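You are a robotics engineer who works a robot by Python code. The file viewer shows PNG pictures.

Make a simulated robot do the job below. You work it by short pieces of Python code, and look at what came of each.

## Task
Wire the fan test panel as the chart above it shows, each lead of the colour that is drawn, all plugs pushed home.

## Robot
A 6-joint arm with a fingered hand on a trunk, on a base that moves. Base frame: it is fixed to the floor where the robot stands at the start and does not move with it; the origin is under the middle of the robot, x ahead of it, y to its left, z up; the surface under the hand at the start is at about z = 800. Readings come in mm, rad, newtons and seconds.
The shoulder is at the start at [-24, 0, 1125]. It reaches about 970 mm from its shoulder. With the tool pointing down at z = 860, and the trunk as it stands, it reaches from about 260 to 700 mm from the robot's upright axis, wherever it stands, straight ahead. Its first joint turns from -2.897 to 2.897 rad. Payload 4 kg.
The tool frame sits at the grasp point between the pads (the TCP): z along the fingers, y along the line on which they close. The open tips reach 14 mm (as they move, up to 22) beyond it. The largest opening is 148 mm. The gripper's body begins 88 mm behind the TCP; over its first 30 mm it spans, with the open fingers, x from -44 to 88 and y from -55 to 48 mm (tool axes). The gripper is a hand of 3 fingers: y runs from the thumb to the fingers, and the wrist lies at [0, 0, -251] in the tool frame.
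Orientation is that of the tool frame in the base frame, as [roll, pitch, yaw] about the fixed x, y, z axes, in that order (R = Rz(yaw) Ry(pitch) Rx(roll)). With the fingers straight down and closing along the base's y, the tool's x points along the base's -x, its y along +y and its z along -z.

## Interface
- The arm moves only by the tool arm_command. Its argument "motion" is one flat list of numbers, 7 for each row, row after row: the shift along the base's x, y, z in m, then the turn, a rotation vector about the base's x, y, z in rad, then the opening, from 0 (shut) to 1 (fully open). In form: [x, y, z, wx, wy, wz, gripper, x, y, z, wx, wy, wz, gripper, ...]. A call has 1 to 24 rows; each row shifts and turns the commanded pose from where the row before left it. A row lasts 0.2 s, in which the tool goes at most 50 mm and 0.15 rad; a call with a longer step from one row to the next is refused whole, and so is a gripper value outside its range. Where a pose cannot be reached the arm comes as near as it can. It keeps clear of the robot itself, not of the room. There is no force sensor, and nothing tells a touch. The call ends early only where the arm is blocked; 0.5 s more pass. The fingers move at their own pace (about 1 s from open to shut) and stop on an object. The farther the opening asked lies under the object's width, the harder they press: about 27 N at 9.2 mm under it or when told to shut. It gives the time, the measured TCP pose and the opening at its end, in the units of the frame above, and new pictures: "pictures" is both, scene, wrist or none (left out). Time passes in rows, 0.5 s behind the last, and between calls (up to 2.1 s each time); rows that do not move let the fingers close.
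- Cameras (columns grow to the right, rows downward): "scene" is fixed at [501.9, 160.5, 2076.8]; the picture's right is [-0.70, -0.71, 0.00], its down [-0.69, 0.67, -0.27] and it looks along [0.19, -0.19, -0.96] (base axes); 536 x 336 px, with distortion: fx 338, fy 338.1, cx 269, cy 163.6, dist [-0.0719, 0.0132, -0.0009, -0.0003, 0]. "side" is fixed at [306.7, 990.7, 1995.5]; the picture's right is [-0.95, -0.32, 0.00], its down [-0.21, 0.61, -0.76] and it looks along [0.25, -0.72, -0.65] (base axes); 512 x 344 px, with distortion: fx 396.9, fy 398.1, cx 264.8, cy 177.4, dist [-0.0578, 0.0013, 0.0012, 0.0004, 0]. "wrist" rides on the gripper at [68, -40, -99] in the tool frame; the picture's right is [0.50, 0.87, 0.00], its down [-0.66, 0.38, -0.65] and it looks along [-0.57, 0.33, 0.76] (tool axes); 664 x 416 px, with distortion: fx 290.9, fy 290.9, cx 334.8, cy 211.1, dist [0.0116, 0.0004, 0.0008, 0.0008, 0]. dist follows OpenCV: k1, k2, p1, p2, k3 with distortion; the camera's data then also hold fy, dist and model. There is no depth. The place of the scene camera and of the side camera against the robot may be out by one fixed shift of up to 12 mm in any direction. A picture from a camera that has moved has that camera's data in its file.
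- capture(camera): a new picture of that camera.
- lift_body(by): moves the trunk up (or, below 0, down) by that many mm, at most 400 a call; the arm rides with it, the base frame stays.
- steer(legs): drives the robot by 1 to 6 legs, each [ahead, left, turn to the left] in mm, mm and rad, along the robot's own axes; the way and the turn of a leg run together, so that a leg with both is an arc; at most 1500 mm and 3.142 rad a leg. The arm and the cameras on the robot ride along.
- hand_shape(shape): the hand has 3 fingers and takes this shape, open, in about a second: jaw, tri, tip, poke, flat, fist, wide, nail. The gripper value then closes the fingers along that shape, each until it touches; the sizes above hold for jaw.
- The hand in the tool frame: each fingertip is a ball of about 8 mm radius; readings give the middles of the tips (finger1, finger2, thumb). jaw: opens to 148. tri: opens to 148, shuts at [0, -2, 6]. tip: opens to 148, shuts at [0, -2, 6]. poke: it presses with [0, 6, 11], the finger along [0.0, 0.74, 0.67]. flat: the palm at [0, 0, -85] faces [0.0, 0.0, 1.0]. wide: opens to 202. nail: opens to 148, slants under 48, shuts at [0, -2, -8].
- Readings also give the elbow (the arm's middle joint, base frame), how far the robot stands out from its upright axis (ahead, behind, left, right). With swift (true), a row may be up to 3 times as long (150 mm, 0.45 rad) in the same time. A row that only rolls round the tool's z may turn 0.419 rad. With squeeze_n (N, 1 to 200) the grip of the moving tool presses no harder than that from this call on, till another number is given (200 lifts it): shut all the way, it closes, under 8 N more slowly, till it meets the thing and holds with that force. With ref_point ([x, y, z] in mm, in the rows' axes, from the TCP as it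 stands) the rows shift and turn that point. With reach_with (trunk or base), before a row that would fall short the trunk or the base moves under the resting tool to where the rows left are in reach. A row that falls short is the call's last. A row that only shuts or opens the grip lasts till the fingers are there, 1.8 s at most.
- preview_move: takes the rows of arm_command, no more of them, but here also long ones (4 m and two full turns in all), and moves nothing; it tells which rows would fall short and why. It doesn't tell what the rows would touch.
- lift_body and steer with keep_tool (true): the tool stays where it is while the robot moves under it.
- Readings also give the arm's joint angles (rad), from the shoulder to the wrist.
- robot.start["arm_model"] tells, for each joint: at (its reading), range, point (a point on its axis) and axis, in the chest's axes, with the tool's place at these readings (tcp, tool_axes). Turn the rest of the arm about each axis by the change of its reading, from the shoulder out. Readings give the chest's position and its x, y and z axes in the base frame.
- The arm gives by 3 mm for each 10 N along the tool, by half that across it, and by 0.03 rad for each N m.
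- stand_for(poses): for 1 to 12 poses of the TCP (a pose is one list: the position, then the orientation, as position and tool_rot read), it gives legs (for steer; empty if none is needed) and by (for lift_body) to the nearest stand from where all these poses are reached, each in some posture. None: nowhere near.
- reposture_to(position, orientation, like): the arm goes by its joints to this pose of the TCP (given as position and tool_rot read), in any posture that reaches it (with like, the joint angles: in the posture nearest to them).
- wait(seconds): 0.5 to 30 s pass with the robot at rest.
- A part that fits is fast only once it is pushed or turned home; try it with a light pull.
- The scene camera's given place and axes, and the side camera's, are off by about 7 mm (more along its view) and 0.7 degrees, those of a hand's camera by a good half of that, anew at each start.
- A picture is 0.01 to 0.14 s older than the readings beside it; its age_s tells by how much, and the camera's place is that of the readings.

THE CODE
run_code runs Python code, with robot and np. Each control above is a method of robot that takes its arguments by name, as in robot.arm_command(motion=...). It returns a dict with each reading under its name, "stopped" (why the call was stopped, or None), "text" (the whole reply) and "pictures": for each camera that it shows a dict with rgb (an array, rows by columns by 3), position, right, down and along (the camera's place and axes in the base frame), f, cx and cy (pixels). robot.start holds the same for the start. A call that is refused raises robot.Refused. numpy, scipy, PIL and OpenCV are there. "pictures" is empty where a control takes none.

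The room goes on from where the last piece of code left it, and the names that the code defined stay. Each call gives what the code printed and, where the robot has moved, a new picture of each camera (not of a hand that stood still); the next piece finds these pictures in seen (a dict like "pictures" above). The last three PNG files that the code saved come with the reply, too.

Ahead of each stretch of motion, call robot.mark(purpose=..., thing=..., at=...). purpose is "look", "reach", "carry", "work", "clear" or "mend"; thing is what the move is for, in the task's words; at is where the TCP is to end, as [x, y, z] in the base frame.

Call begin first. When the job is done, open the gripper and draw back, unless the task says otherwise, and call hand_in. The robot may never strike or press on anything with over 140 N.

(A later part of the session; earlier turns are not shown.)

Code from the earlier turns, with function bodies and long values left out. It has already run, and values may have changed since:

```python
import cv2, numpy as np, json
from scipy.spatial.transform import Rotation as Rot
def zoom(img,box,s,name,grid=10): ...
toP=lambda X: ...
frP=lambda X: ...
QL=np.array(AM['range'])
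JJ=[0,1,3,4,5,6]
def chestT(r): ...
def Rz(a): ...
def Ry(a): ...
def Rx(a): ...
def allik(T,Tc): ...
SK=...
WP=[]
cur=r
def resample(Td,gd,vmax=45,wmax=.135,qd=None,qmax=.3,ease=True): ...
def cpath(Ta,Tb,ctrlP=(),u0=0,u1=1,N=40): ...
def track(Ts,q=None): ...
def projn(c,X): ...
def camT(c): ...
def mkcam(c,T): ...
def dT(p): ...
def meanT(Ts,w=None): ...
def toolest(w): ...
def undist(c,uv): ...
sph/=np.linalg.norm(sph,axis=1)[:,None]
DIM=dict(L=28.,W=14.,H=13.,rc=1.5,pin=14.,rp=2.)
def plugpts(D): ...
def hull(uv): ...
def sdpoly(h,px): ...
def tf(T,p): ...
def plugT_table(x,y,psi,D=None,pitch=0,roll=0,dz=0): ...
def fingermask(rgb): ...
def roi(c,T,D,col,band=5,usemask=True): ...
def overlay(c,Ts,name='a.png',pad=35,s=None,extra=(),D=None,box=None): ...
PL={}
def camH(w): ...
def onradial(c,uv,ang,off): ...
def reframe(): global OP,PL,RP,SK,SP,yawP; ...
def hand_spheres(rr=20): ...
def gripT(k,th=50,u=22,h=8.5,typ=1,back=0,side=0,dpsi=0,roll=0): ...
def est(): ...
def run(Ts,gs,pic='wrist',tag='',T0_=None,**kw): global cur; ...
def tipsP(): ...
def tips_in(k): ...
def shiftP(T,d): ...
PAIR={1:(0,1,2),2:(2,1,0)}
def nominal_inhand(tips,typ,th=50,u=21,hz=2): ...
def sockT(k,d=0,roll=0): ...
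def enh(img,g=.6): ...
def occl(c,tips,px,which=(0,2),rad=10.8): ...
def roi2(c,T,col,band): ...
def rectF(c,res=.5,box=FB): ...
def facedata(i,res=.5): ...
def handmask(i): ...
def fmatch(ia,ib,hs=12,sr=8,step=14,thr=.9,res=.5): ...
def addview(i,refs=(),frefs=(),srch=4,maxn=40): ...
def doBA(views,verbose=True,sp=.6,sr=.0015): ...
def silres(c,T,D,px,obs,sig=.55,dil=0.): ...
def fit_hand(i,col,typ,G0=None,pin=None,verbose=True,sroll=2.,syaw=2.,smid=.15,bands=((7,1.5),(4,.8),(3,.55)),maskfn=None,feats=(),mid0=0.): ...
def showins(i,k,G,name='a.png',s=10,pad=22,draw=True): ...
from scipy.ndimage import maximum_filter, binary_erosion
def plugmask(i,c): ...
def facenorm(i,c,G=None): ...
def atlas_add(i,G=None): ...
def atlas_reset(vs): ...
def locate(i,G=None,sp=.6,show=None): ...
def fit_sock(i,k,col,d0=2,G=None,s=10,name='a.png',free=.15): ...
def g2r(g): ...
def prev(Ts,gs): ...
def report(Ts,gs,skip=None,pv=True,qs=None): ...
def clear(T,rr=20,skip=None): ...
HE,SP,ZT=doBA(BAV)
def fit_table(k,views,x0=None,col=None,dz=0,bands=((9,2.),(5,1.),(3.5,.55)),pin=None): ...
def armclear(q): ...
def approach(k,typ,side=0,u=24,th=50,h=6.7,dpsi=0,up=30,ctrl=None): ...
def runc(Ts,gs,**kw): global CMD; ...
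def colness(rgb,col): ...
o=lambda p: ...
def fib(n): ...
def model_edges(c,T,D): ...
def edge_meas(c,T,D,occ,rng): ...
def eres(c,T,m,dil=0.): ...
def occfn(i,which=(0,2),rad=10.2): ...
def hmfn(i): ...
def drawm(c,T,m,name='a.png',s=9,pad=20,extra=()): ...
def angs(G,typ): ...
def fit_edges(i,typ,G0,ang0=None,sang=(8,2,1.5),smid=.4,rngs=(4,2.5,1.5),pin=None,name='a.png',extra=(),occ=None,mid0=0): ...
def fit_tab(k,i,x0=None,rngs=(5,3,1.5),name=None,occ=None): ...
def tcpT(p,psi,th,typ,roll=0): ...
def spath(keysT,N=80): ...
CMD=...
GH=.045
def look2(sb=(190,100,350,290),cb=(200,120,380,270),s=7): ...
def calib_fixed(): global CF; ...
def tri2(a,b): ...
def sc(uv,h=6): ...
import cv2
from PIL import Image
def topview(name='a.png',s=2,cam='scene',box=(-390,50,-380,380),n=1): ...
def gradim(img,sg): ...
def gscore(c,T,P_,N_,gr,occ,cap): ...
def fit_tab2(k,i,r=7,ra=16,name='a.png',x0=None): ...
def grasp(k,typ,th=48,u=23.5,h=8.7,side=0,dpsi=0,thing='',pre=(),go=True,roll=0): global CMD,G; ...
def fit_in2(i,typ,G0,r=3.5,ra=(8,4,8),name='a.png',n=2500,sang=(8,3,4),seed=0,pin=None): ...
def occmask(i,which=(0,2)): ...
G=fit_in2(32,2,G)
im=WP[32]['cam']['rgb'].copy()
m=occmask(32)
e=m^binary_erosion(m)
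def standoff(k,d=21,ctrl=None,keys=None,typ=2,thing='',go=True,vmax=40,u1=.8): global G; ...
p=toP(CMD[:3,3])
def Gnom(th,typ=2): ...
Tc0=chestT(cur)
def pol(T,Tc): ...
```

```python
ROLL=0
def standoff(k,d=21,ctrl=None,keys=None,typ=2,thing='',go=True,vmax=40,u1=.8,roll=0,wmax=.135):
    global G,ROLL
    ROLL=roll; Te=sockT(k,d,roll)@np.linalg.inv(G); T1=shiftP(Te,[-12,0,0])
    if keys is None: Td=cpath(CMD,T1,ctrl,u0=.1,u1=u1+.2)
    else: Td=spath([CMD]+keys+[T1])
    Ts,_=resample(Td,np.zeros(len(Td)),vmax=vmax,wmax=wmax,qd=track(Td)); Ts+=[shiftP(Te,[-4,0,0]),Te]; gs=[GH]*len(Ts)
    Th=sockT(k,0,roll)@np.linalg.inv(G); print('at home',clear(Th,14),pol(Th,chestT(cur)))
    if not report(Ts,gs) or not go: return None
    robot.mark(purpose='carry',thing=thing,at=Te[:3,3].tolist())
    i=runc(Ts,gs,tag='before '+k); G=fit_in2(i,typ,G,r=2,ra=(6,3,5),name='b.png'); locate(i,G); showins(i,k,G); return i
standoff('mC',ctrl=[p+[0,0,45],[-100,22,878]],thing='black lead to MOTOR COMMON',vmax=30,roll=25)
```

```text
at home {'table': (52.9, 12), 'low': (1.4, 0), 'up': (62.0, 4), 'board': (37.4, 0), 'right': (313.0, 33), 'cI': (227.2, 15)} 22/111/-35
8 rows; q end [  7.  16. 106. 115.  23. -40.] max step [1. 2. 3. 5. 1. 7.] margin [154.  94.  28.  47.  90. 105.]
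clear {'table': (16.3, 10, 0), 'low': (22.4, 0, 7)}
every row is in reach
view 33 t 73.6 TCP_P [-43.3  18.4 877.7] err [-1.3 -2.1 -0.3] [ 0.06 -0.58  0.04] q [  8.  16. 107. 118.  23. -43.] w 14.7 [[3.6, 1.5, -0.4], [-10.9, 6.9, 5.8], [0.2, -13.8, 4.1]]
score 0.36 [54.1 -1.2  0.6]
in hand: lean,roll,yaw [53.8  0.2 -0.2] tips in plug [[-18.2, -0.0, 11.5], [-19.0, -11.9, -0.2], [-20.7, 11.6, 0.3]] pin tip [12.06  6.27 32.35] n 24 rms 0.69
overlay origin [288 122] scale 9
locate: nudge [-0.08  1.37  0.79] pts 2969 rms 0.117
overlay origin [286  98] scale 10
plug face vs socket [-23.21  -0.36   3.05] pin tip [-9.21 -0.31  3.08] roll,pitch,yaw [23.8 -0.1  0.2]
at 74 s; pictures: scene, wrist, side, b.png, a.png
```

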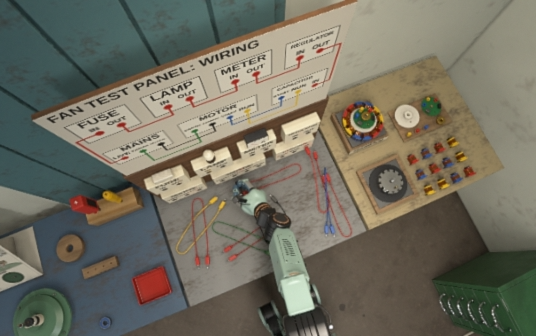

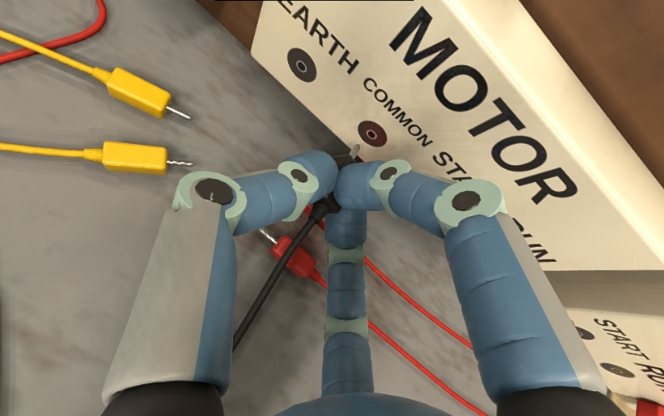

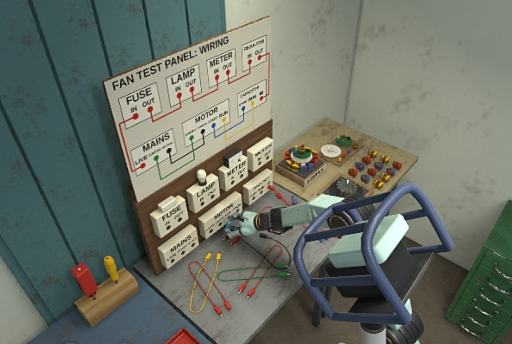

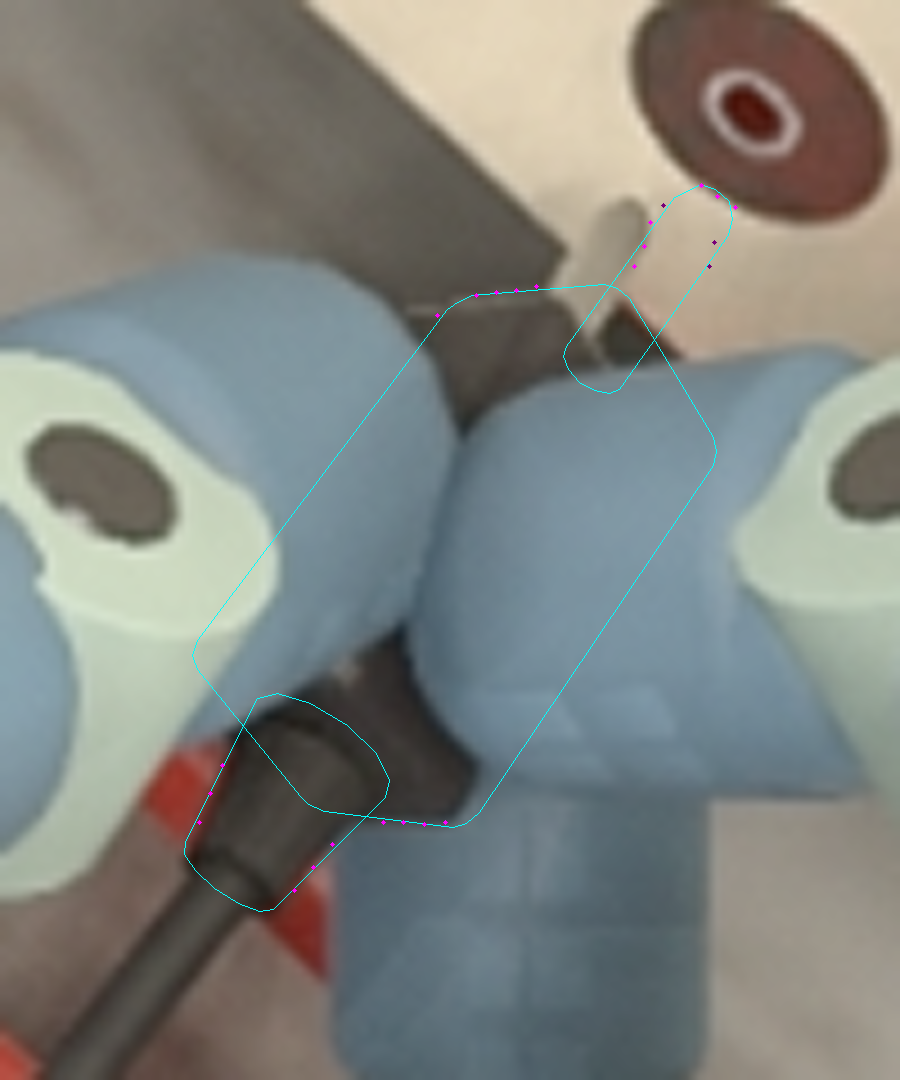

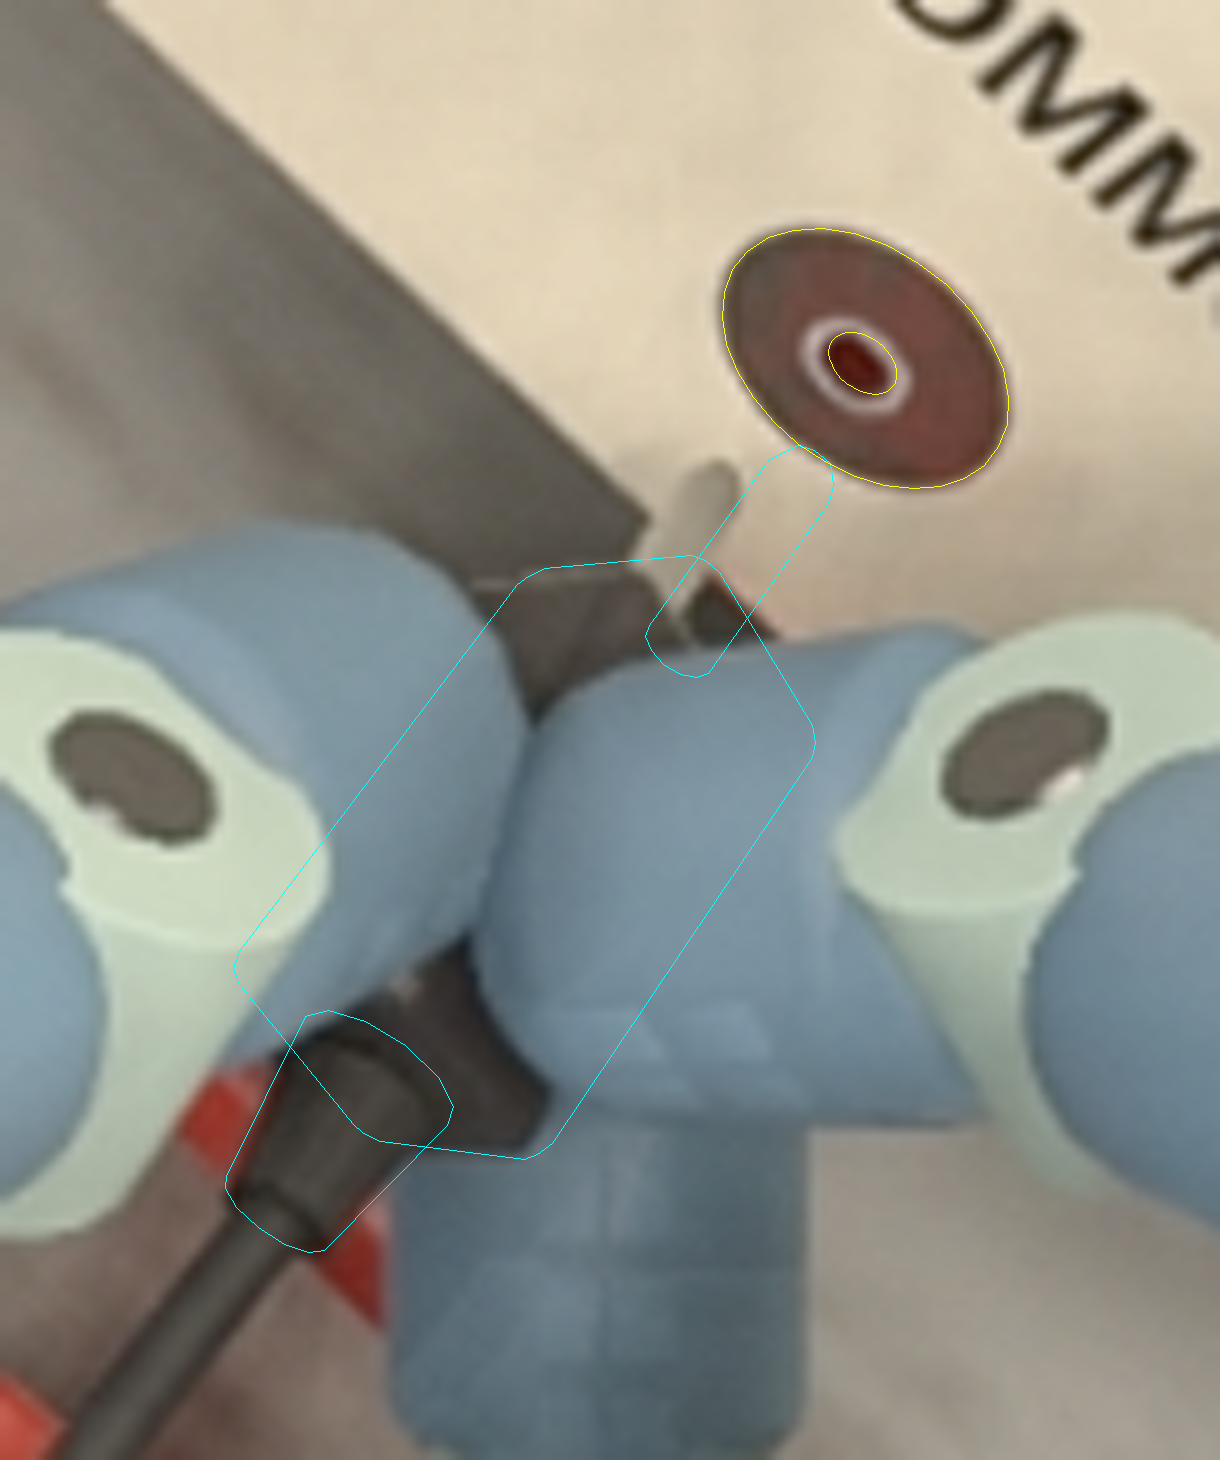

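```python
def pivot(G,dlean=0,dyaw=0,droll=0,u=20):
    T=np.eye(4);T[:3,:3]=Ry(dlean)@Rz(dyaw)@Rx(droll); A=np.eye(4);A[0,3]=-u; return G@A@T@np.linalg.inv(A)
G2=pivot(G,8); print(angs(G2,2))
occ=occmask(33); oc=lambda uv:occ[np.clip(uv[:,1],0,415).astype(int),np.clip(uv[:,0],0,663).astype(int)]
G2=fit_edges(33,2,G2,ang0=[62,0,0],sang=(8,3,3),rngs=(2.5,1.5,1.5),pin=np.array([356.9,146.3]),name='b.png',occ=oc)
showins(33,'mC',G2)
```

```text
[61.82282588  0.25227945 -0.1978187 ]
in hand: lean,roll,yaw [64.3  3.  -1.7] tips in plug [[-20.0, -0.4, 10.6], [-19.1, -11.7, -1.5], [-20.2, 11.8, -0.2]] pin tip [ 8.45  3.32 34.86] n 24 rms 0.95
overlay origin [291 122] scale 9
overlay origin [289  98] scale 10
plug face vs socket [-23.65   1.07   0.8 ] pin tip [-9.89  2.49 -1.36] roll,pitch,yaw [21.7  8.9  5.9]
at 74 s; pictures: b.png, a.png
```

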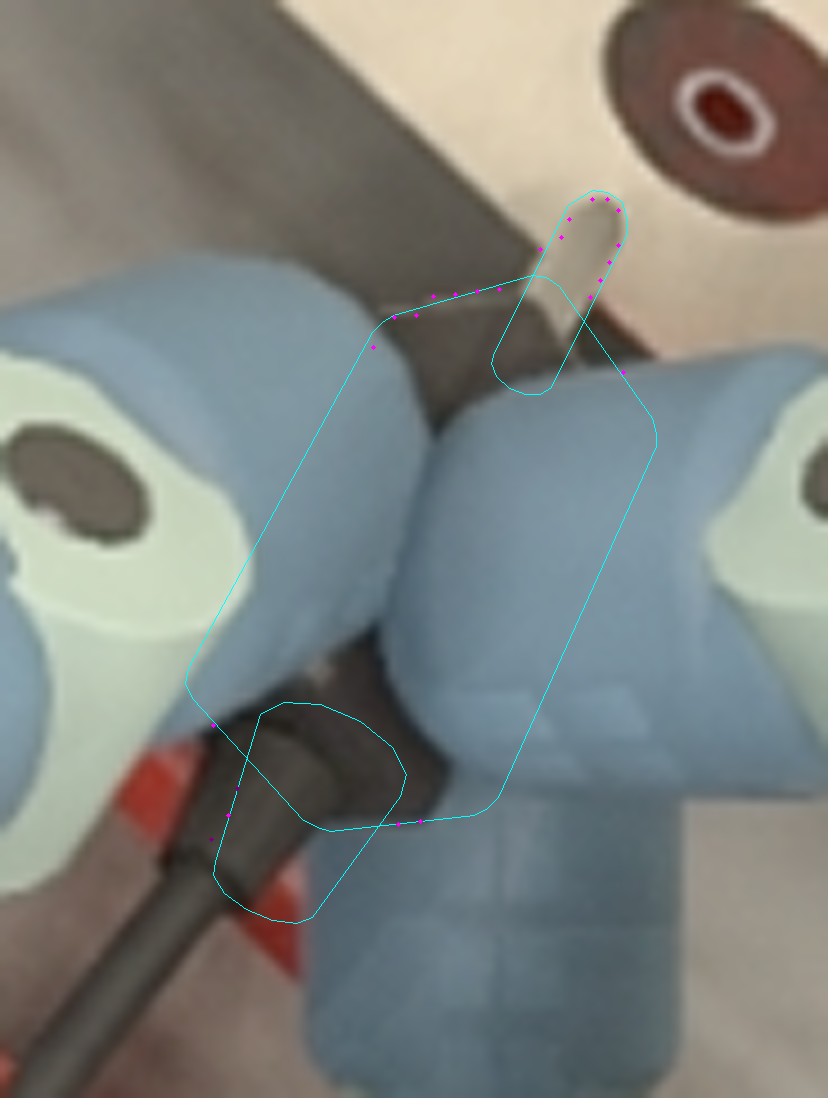

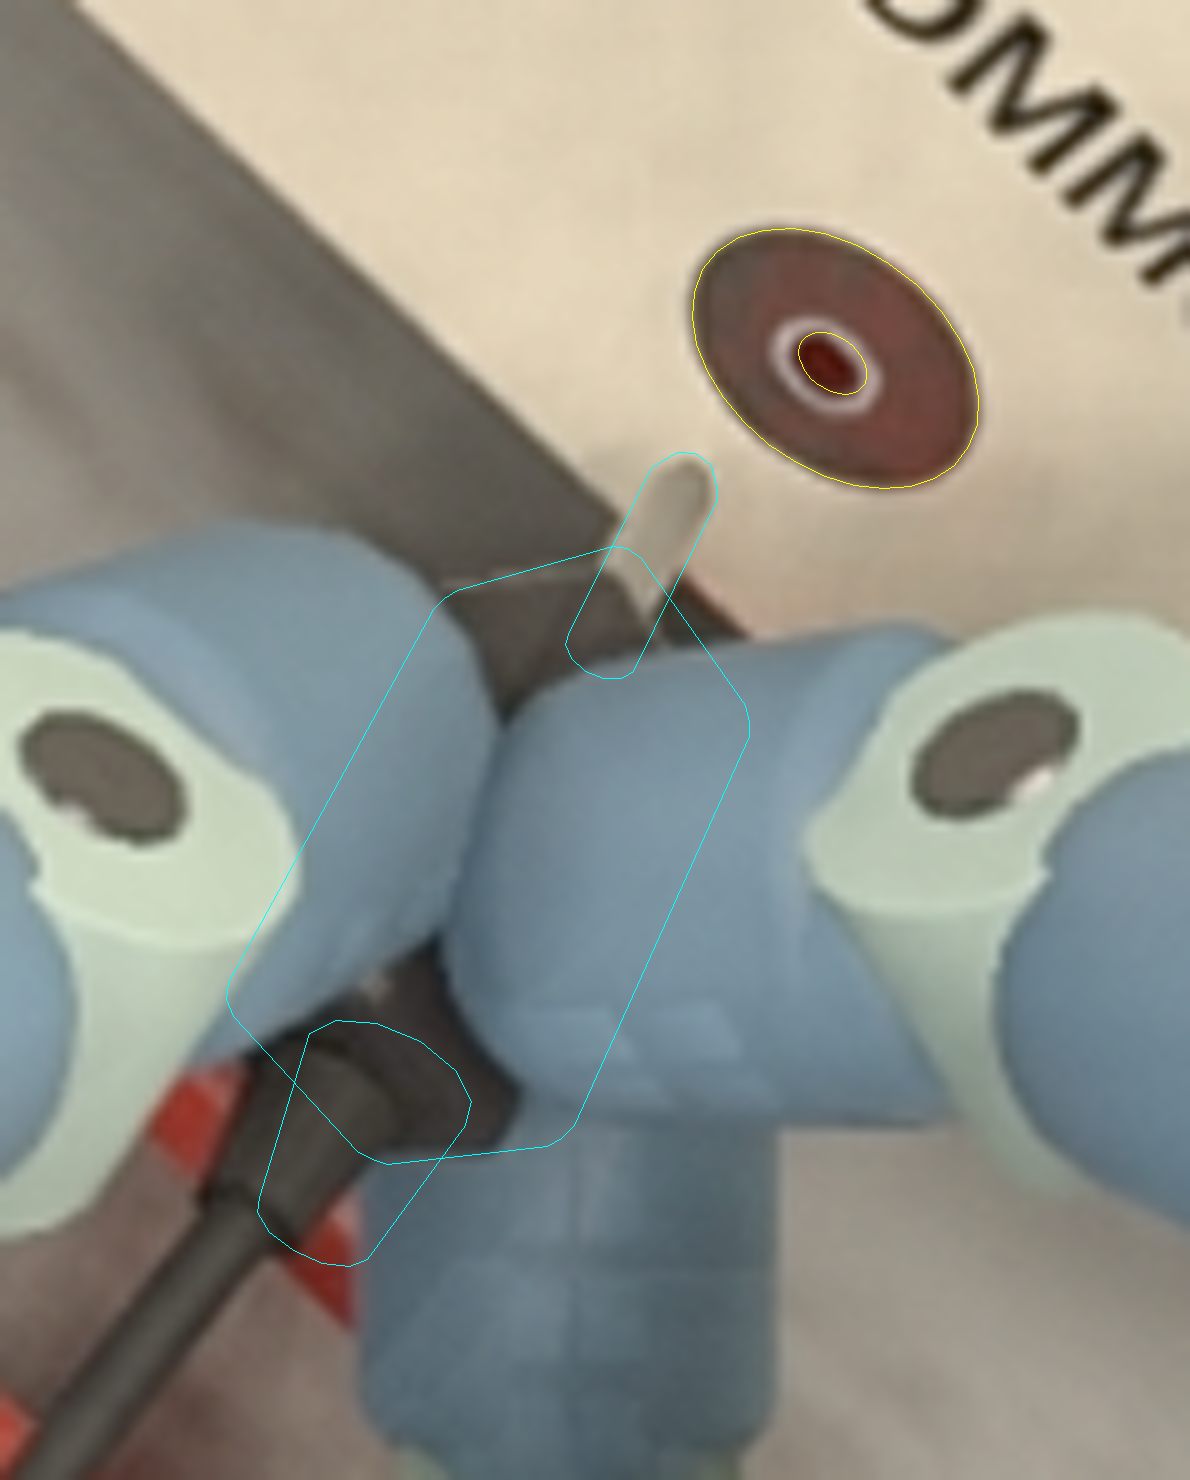

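```python
def fit_in2(i,typ,G0,r=3.5,ra=(8,4,8),name='a.png',n=3000,sang=(8,3,4),seed=0,pin=None,smid=.4):
    w=WP[i]; c=camH(w); occ=occmask(i); tips=np.array(w['r']['fingertips']); mid=(tips[PAIR[typ][0]]+tips[PAIR[typ][1]])/2
    P_,N_,K_=model_edges(c,G0,DIM); b,p,rl=plugpts(DIM); uv=projn(c,tf(G0,P_)); hb=hull(projn(c,tf(G0,b))); hr=hull(projn(c,tf(G0,rl)))
    ok=np.where(K_==0,sdpoly(hr,uv)>1.,sdpoly(hb,uv)>1.5); P_=P_[ok];N_=N_[ok]
    rs=np.random.RandomState(seed); m0=tf(np.linalg.inv(G0),mid); sd=np.array([r,.6,r,*np.radians([ra[1],ra[0],ra[2]])])*.6
    def mk(x):
        R=G0[:3,:3]@Rot.from_rotvec(x[3:]).as_matrix(); T=np.eye(4);T[:3,:3]=R;T[:3,3]=mid-R@(np.array([m0[0],0,m0[2]])+x[:3]); return T
    def sco(x,gr):
        T=mk(x); s=gscore(c,T,P_,N_,gr,occ,5)-.002*((x/sd)**2).sum()
        if pin is not None: s-=.01*((projn(c,tf(T,[DIM['pin']-2,0,0]))-pin)**2).sum()
        return s
    X=rs.randn(n,6)*sd
    for it,sg in enumerate((1.8,1.5,1.2,1.,.9)):
        gr=gradim(c['rgb'],sg); S=np.array([sco(x,gr) for x in X]); o=np.argsort(-S)[:25]; xb=X[o[0]]; sb=S[o[0]]
        X=np.vstack([X[o],(X[o][:,None]+rs.randn(25,40,6)*sd*.3*.7**it).reshape(-1,6)])
    T=mk(xb); print('score %.2f'%sb,np.round(angs(T,typ),1))
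    oc=lambda uv:occ[np.clip(uv[:,1],0,415).astype(int),np.clip(uv[:,0],0,663).astype(int)]
    return fit_edges(i,typ,T,ang0=[angs(T,typ)[0],0,0],sang=sang,rngs=(2.5,1.5,1.5),name=name,occ=oc,pin=pin,smid=smid)
G2=fit_in2(33,2,pivot(G,5),r=4,ra=(7,5,5),pin=np.array([356.9,146.5]),name='b.png')
showins(33,'mC',G2)
```

```text
score 0.43 [60.   4.4 -1.2]
in hand: lean,roll,yaw [59.4  1.  -1.5] tips in plug [[-19.3, 0.1, 13.6], [-19.3, -11.7, 1.8], [-20.5, 11.8, 2.4]] pin tip [ 8.39  3.57 35.16] n 29 rms 0.82
overlay origin [286 122] scale 9
overlay origin [284  98] scale 10
plug face vs socket [-23.53   1.43  -0.48] pin tip [-9.61  2.32 -1.57] roll,pitch,yaw [23.3  4.5  3.7]
at 74 s; pictures: b.png, a.png
```

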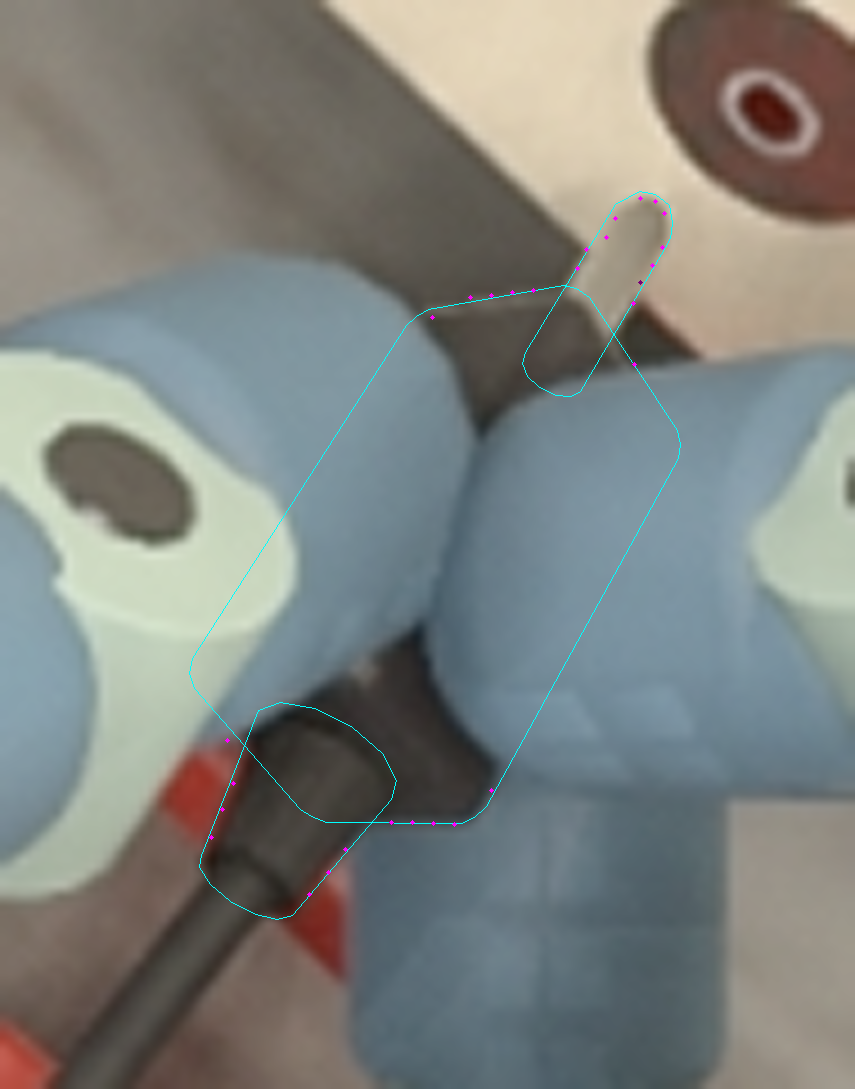

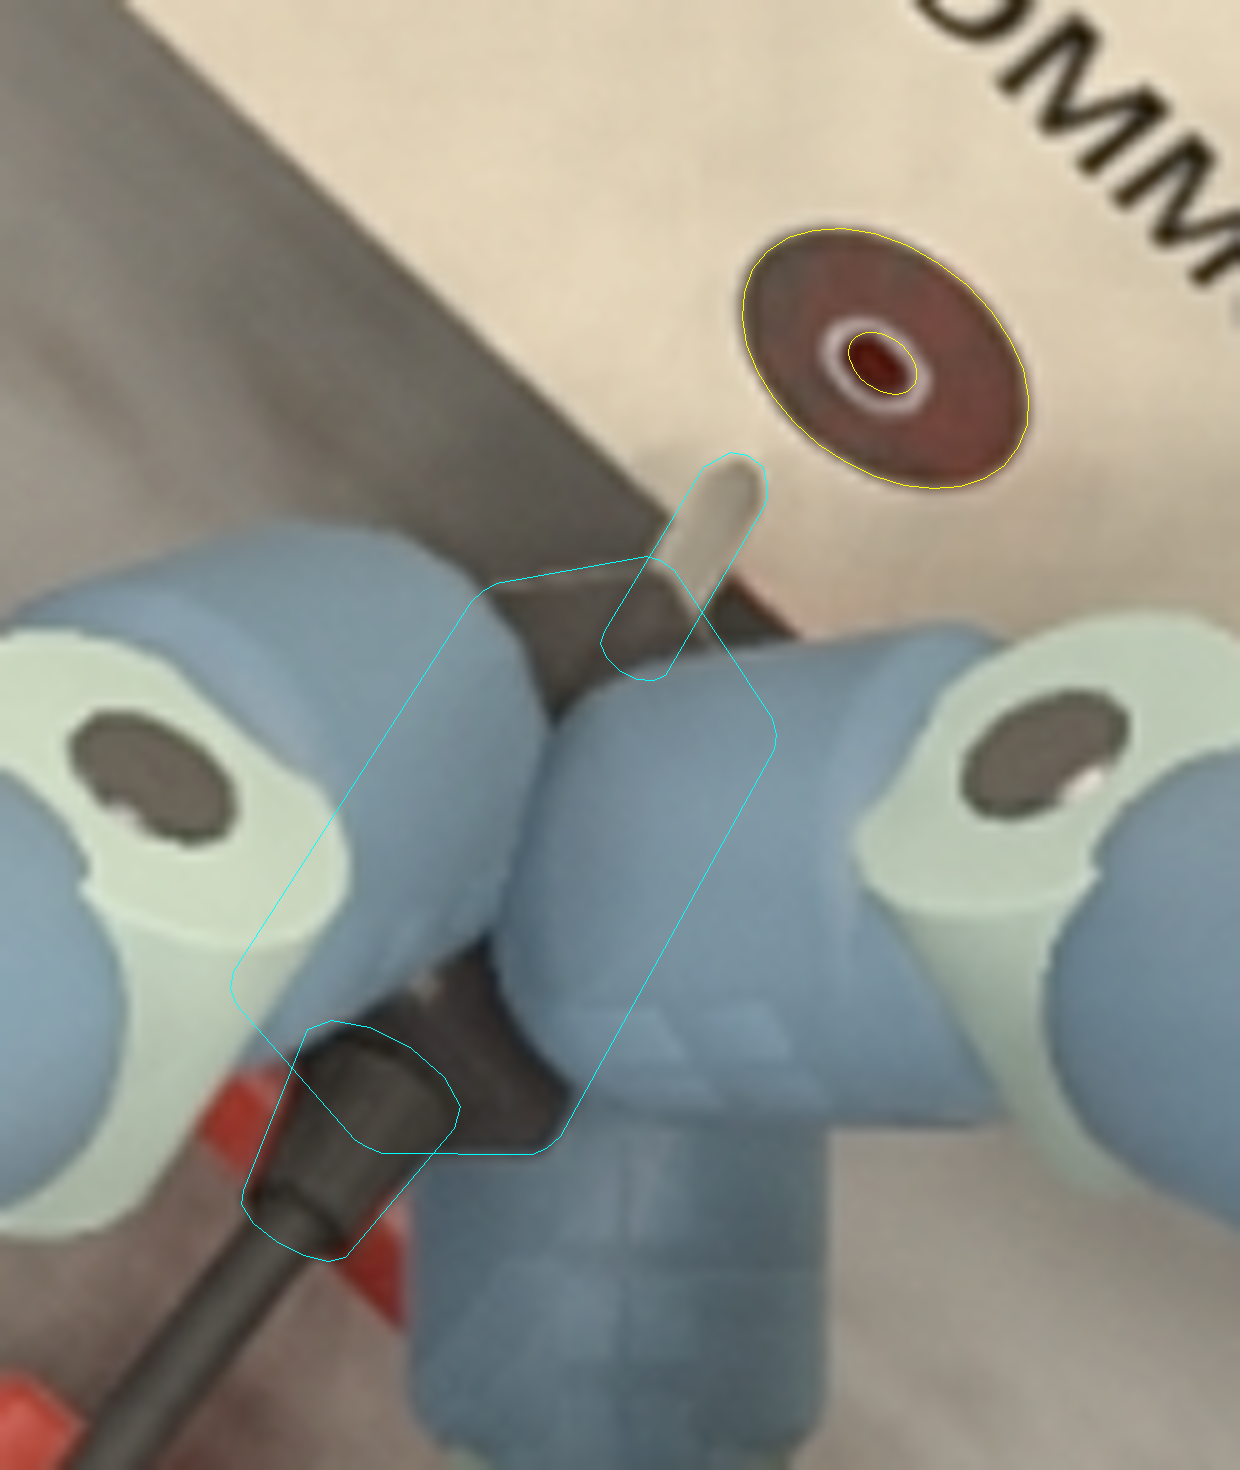

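```python
G=G2
def vis(i): return camT(WP[i]['fit'])@np.linalg.inv(HE)
def target(i,k,d,off=(0,0)):
    return shiftP(sockT(k,d,ROLL),[0,*off])@np.linalg.inv(G)@np.linalg.inv(vis(i))@CMD
def nearer(i,k,d=16.5,thing='',typ=2,refit=False):
    Te=target(i,k,d); Ts,_=resample(cpath(CMD,Te,N=6),np.zeros(6),vmax=5,wmax=.05,ease=False); gs=[GH]*len(Ts)
    if not report(Ts,gs): return None
    robot.mark(purpose='carry',thing=thing,at=Te[:3,3].tolist())
    j=runc(Ts,gs,tag='at '+k); locate(j,G); showins(j,k,G,s=12,pad=14); return j
ROLL=23
i=nearer(33,'mC',thing='black lead to MOTOR COMMON')
```

```text
3 rows; q end [  6.  17. 109. 138.  24. -61.] max step [1. 0. 1. 8. 1. 7.] margin [157. 100.  38.  26.  91. 111.]
clear {'low': (17.3, 0, 2)}
every row is in reach
view 34 t 74.8 TCP_P [-37.3  18.4 876.4] err [-1.4 -1.9 -0.5] [-0.12 -0.13 -0.18] q [  6.  17. 109. 139.  25. -62.] w 13.8 [[2.8, 1.4, 0.7], [-10.9, 6.0, 4.1], [0.2, -13.8, 4.1]]
locate: nudge [0.38 1.13 0.2 ] pts 2971 rms 0.120
overlay origin [292 112] scale 12
plug face vs socket [-16.09  -0.28  -0.91] pin tip [-2.09 -0.33 -1.03] roll,pitch,yaw [22.8  0.5 -0.2]
at 75 s; pictures: scene, wrist, side, a.png
```

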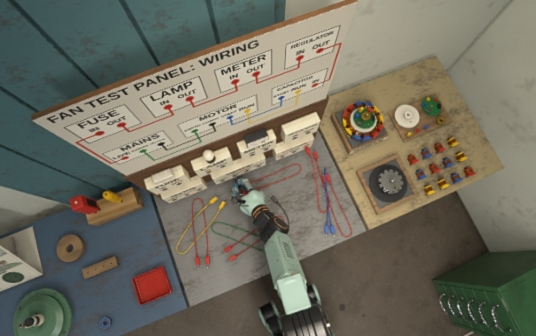

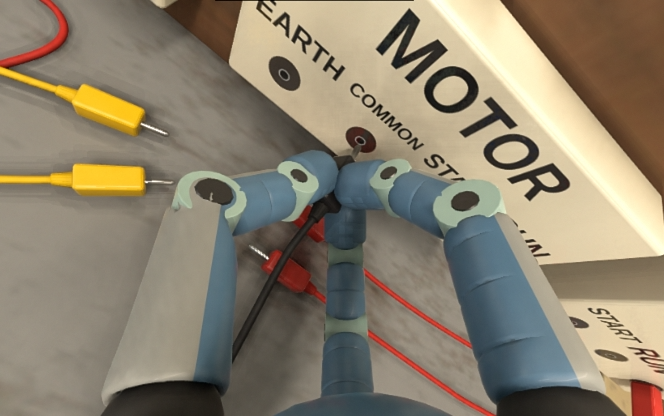

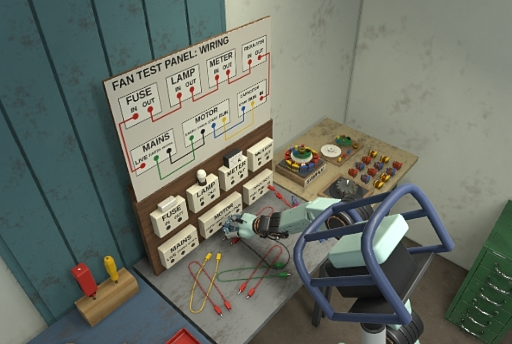

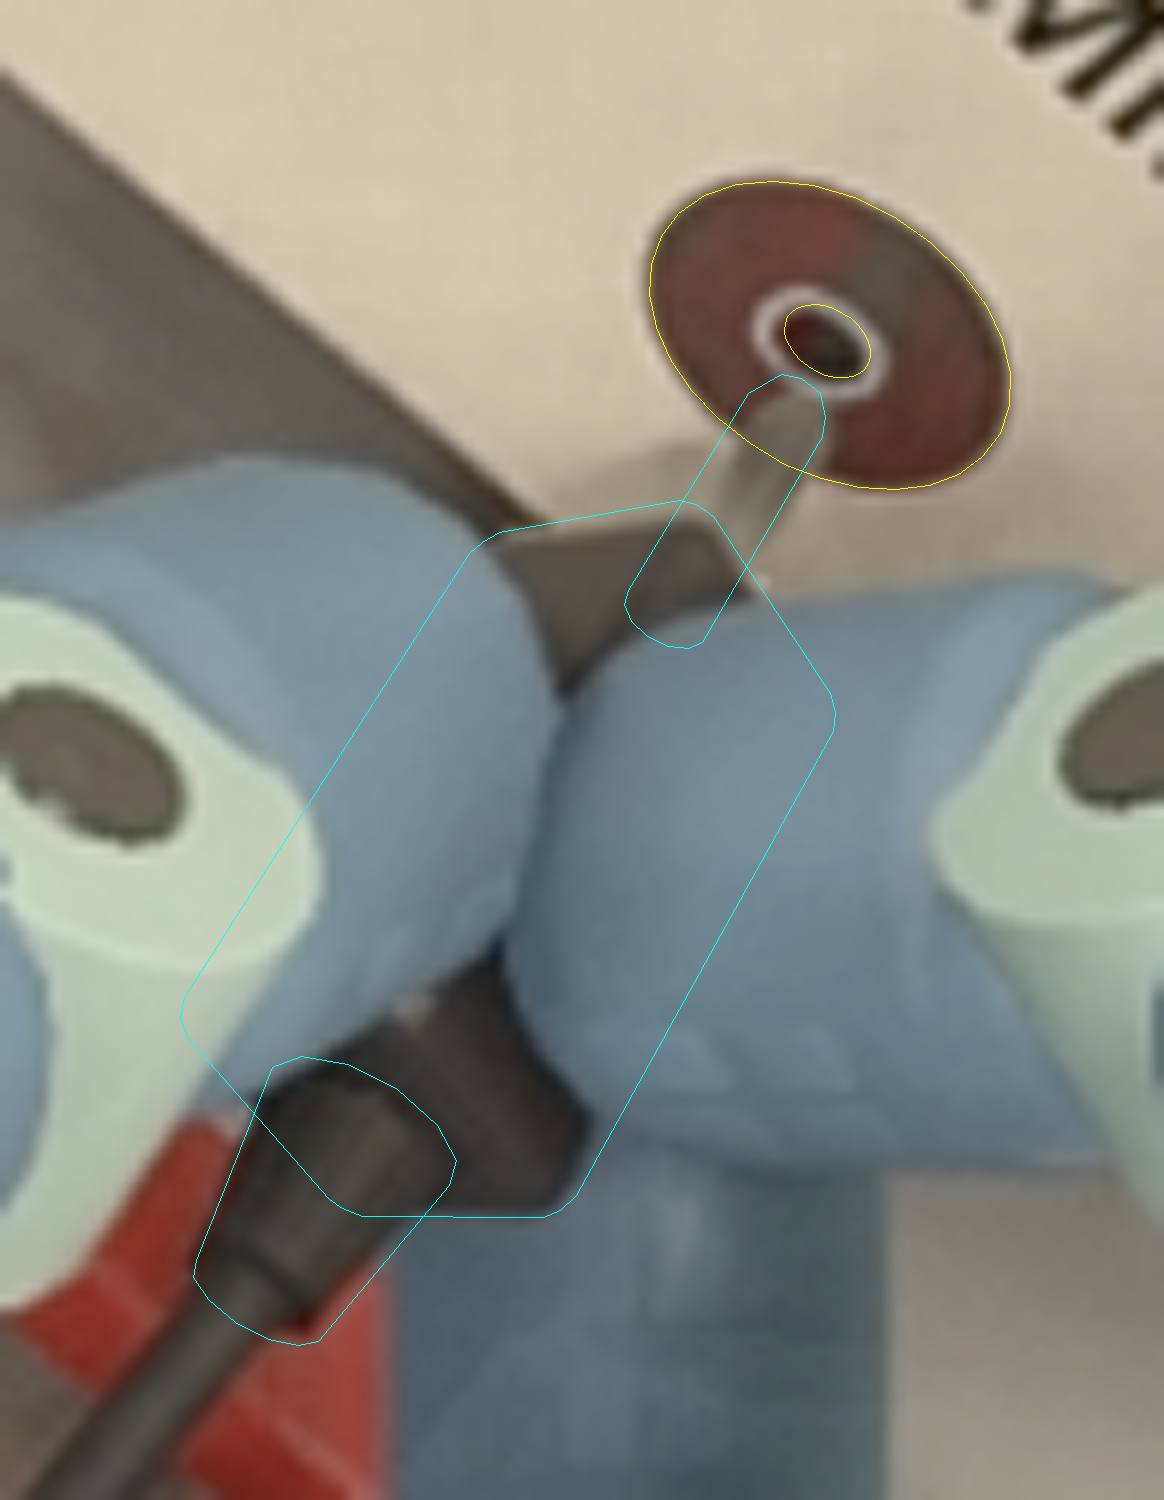

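```python
for smid,sang,sd_ in ((.4,(8,4,10),0),(1.5,(8,4,10),1)):
    G2=fit_in2(34,2,pivot(G,0,-3),r=2,ra=(5,5,7),sang=sang,smid=smid,name='b.png' if sd_==0 else 'c.png',seed=sd_)
    showins(34,'mC',G2,name=None)
zoom(enh(WP[34]['cam']['rgb'],.6),(295,120,385,235),11,'a.png')
```

```text
score 0.46 [61.8 -0.5  2.1]
in hand: lean,roll,yaw [60.3 -0.2  0.8] tips in plug [[-19.1, 0.1, 12.7], [-20.7, -10.7, 2.7], [-21.2, 12.0, 2.4]] pin tip [ 7.14  4.56 35.74] n 26 rms 0.80
overlay origin [286 124] scale 9
overlay origin [284 104] scale 10
plug face vs socket [-15.93  -0.89  -1.81] pin tip [-1.95 -1.37 -2.37] roll,pitch,yaw [23.9  2.3 -1.9]
score 0.47 [62.  -0.   2.4]
in hand: lean,roll,yaw [58.7  0.8 -0.6] tips in plug [[-20.0, 1.3, 14.6], [-22.2, -9.3, 4.5], [-22.1, 13.3, 4.6]] pin tip [ 6.7   4.99 37.34] n 25 rms 0.49
overlay origin [286 124] scale 9
overlay origin [284 104] scale 10
plug face vs socket [-14.68  -1.25  -3.44] pin tip [-0.68 -1.56 -3.5 ] roll,pitch,yaw [22.9  0.2 -1.3]
at 75 s; pictures: b.png, c.png, a.png
```

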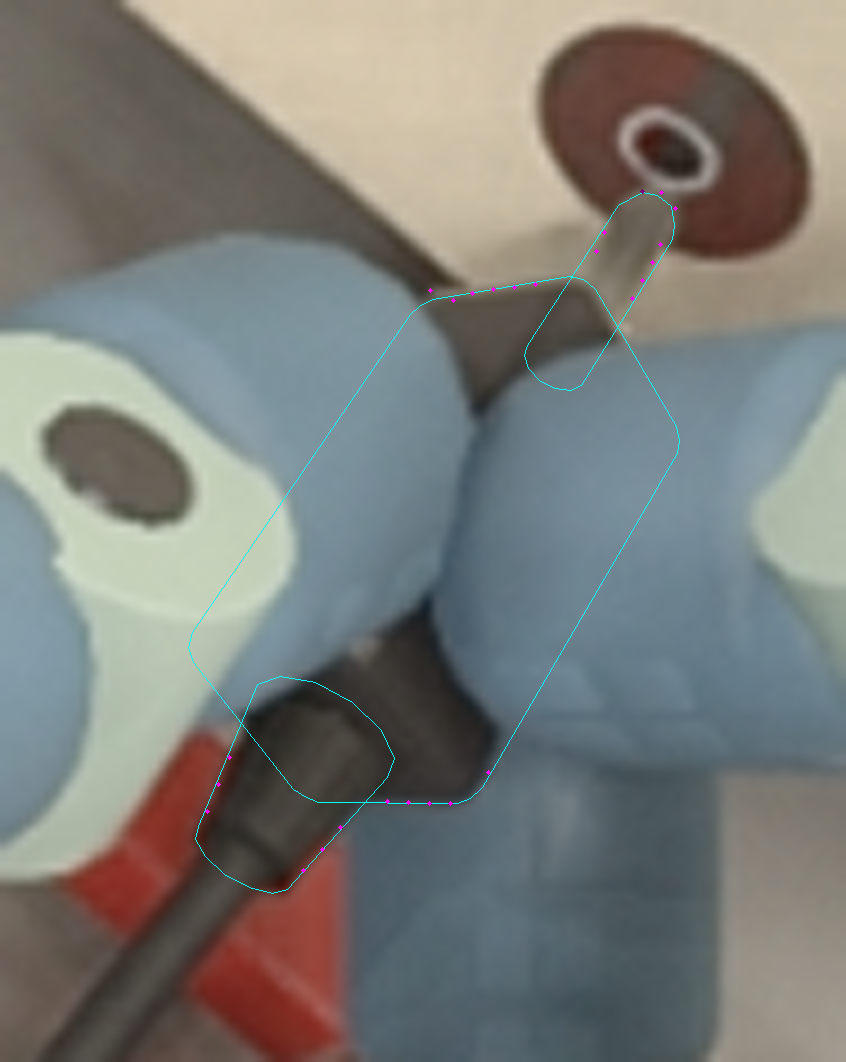

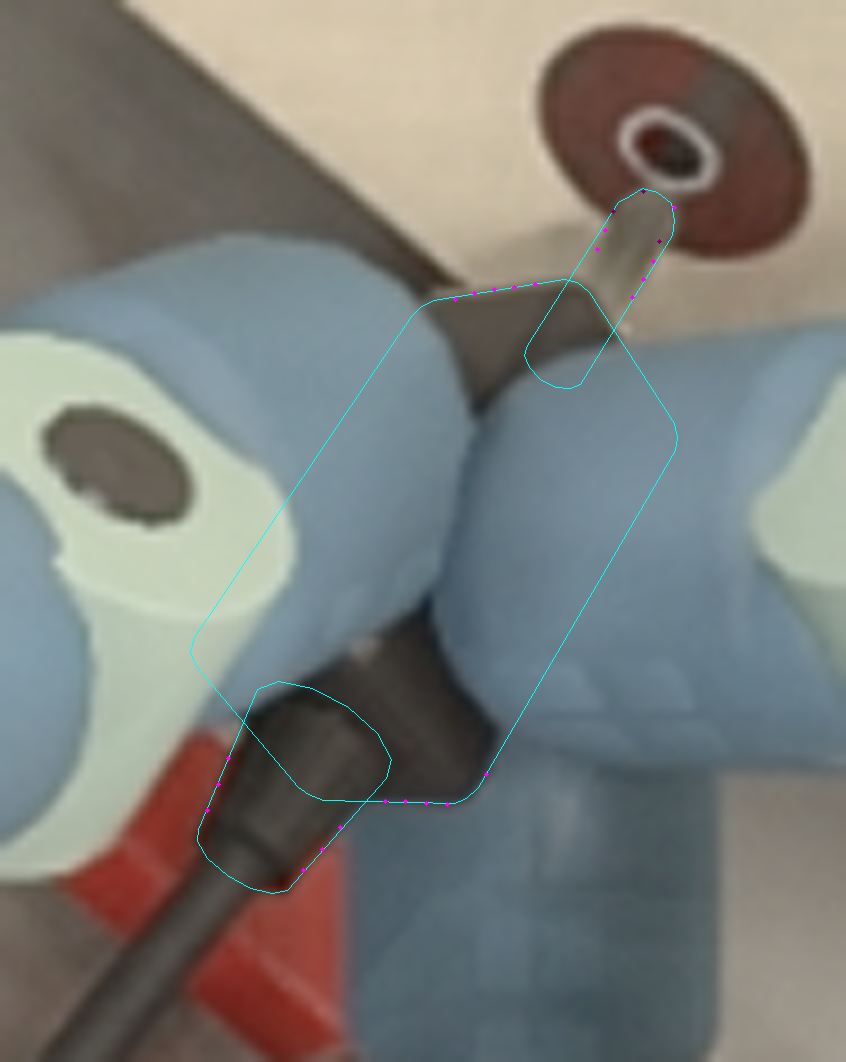

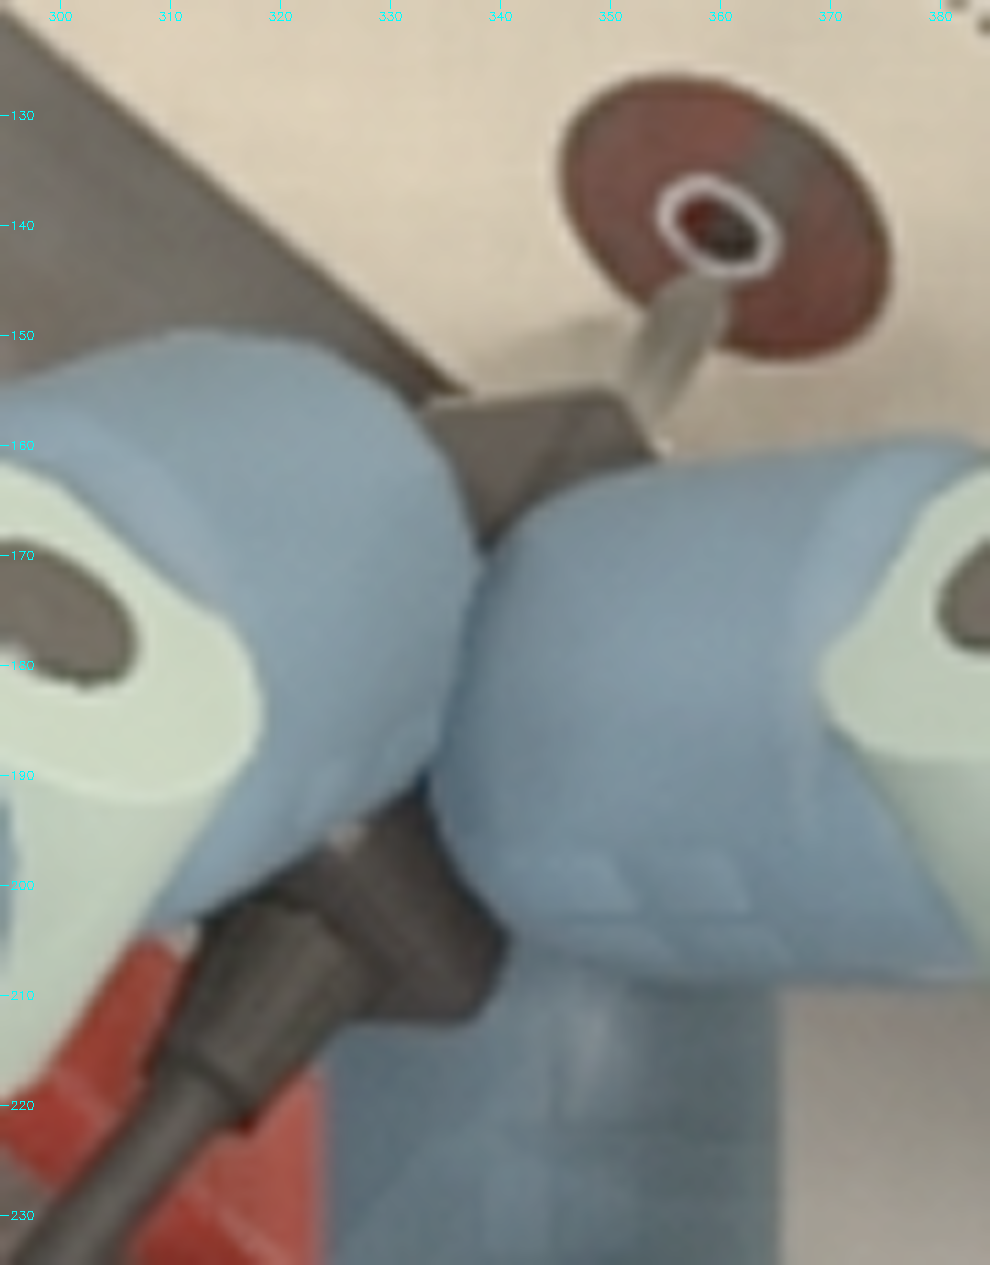

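```python
def mirr(i,k,Gs,name='a.png',s=22,h=20):
    c=WP[i]['fit']; uv=projn(c,frP([0,*SK[k]])); lo=(uv-h).astype(int); hi=lo+2*h
    im0=cv2.resize(enh(c['rgb'],.6)[lo[1]:hi[1],lo[0]:hi[0]],None,fx=s,fy=s,interpolation=cv2.INTER_CUBIC); im=im0.copy()
    b,p,rl=plugpts(DIM)
    for g,col in zip(Gs,[(0,255,255),(255,255,0),(0,255,0)]):
        q=toP(tf(vis(i)@g,p))
        for sg in (1,-1): cv2.polylines(im,[((hull(projn(c,frP(q*[sg,1,1])))-lo+.5)*s).astype(np.int32)],True,col,1)
    cv2.drawMarker(im,tuple(int(v) for v in (uv-lo+.5)*s),(255,0,255),0,14,1)
    Image.fromarray(np.hstack([im0,im])).save(name)
Ga_=fit_in2(34,2,pivot(G,0,-3),r=2,ra=(5,5,7),sang=(8,4,10),smid=.4,name=None)
mirr(34,'mC',[Ga_,G2],s=18)
```

```text
score 0.46 [61.8 -0.5  2.1]
in hand: lean,roll,yaw [60.3 -0.2  0.8] tips in plug [[-19.1, 0.1, 12.7], [-20.7, -10.7, 2.7], [-21.2, 12.0, 2.4]] pin tip [ 7.14  4.56 35.74] n 26 rms 0.80
at 75 s; pictures: a.png
```

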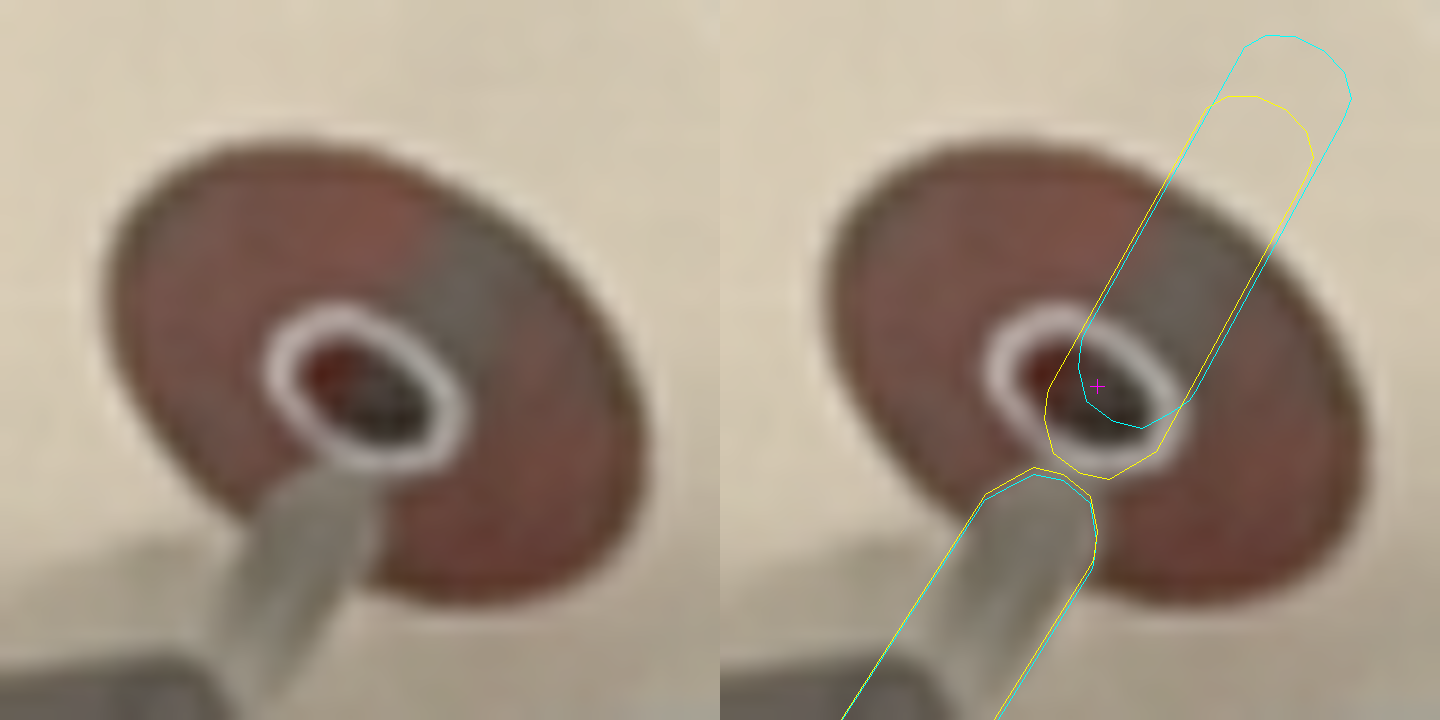

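```python
G=Ga_
def feed(i,k,d=8.5,thing='',off=(0,0),rot=True):
    E=np.linalg.inv(sockT(k))@vis(i)@G; d0=-E[0,3]
    if rot: f=lambda d:target(i,k,d,off)
    else:
        tip=tf(E,[12.5,0,0]); f=lambda d:shiftP(CMD,[d0-d,off[0]-tip[1],off[1]-tip[2]])
    Ts=[f(d0),f(d0),f(13),f(d)]; gs=[GH]*4
    if not report(Ts,gs): return None
    robot.mark(purpose='work',thing=thing,at=Ts[-1][:3,3].tolist())
    j=runc(Ts,gs,tag='in '+k); locate(j,G); showins(j,k,G,s=11,pad=14); return j
i=feed(34,'mC',thing='black lead into MOTOR COMMON',rot=False)
```

```text
4 rows; q end [  5.  17. 107. 137.  23. -60.] max step [0. 1. 1. 1. 1. 1.] margin [159. 100.  38.  26.  91. 111.]
clear {'low': (9.9, 0, 3)}
every row is in reach
view 35 t 76.1 TCP_P [-30.2  20.2 879.1] err [-1.8 -1.4 -0.2] [-0.1  -0.06 -0.16] q [  5.  17. 108. 138.  23. -61.] w 14.3 [[2.8, 1.4, 0.7], [-10.7, 6.5, 4.3], [0.2, -13.8, 4.1]]
locate: nudge [-0.5   0.89  0.54] pts 2482 rms 0.126
overlay origin [292 125] scale 11
plug face vs socket [-9.75  0.73  1.14] pin tip [4.23 0.26 0.57] roll,pitch,yaw [23.9  2.3 -1.9]
at 76 s; pictures: scene, wrist, side, a.png
```

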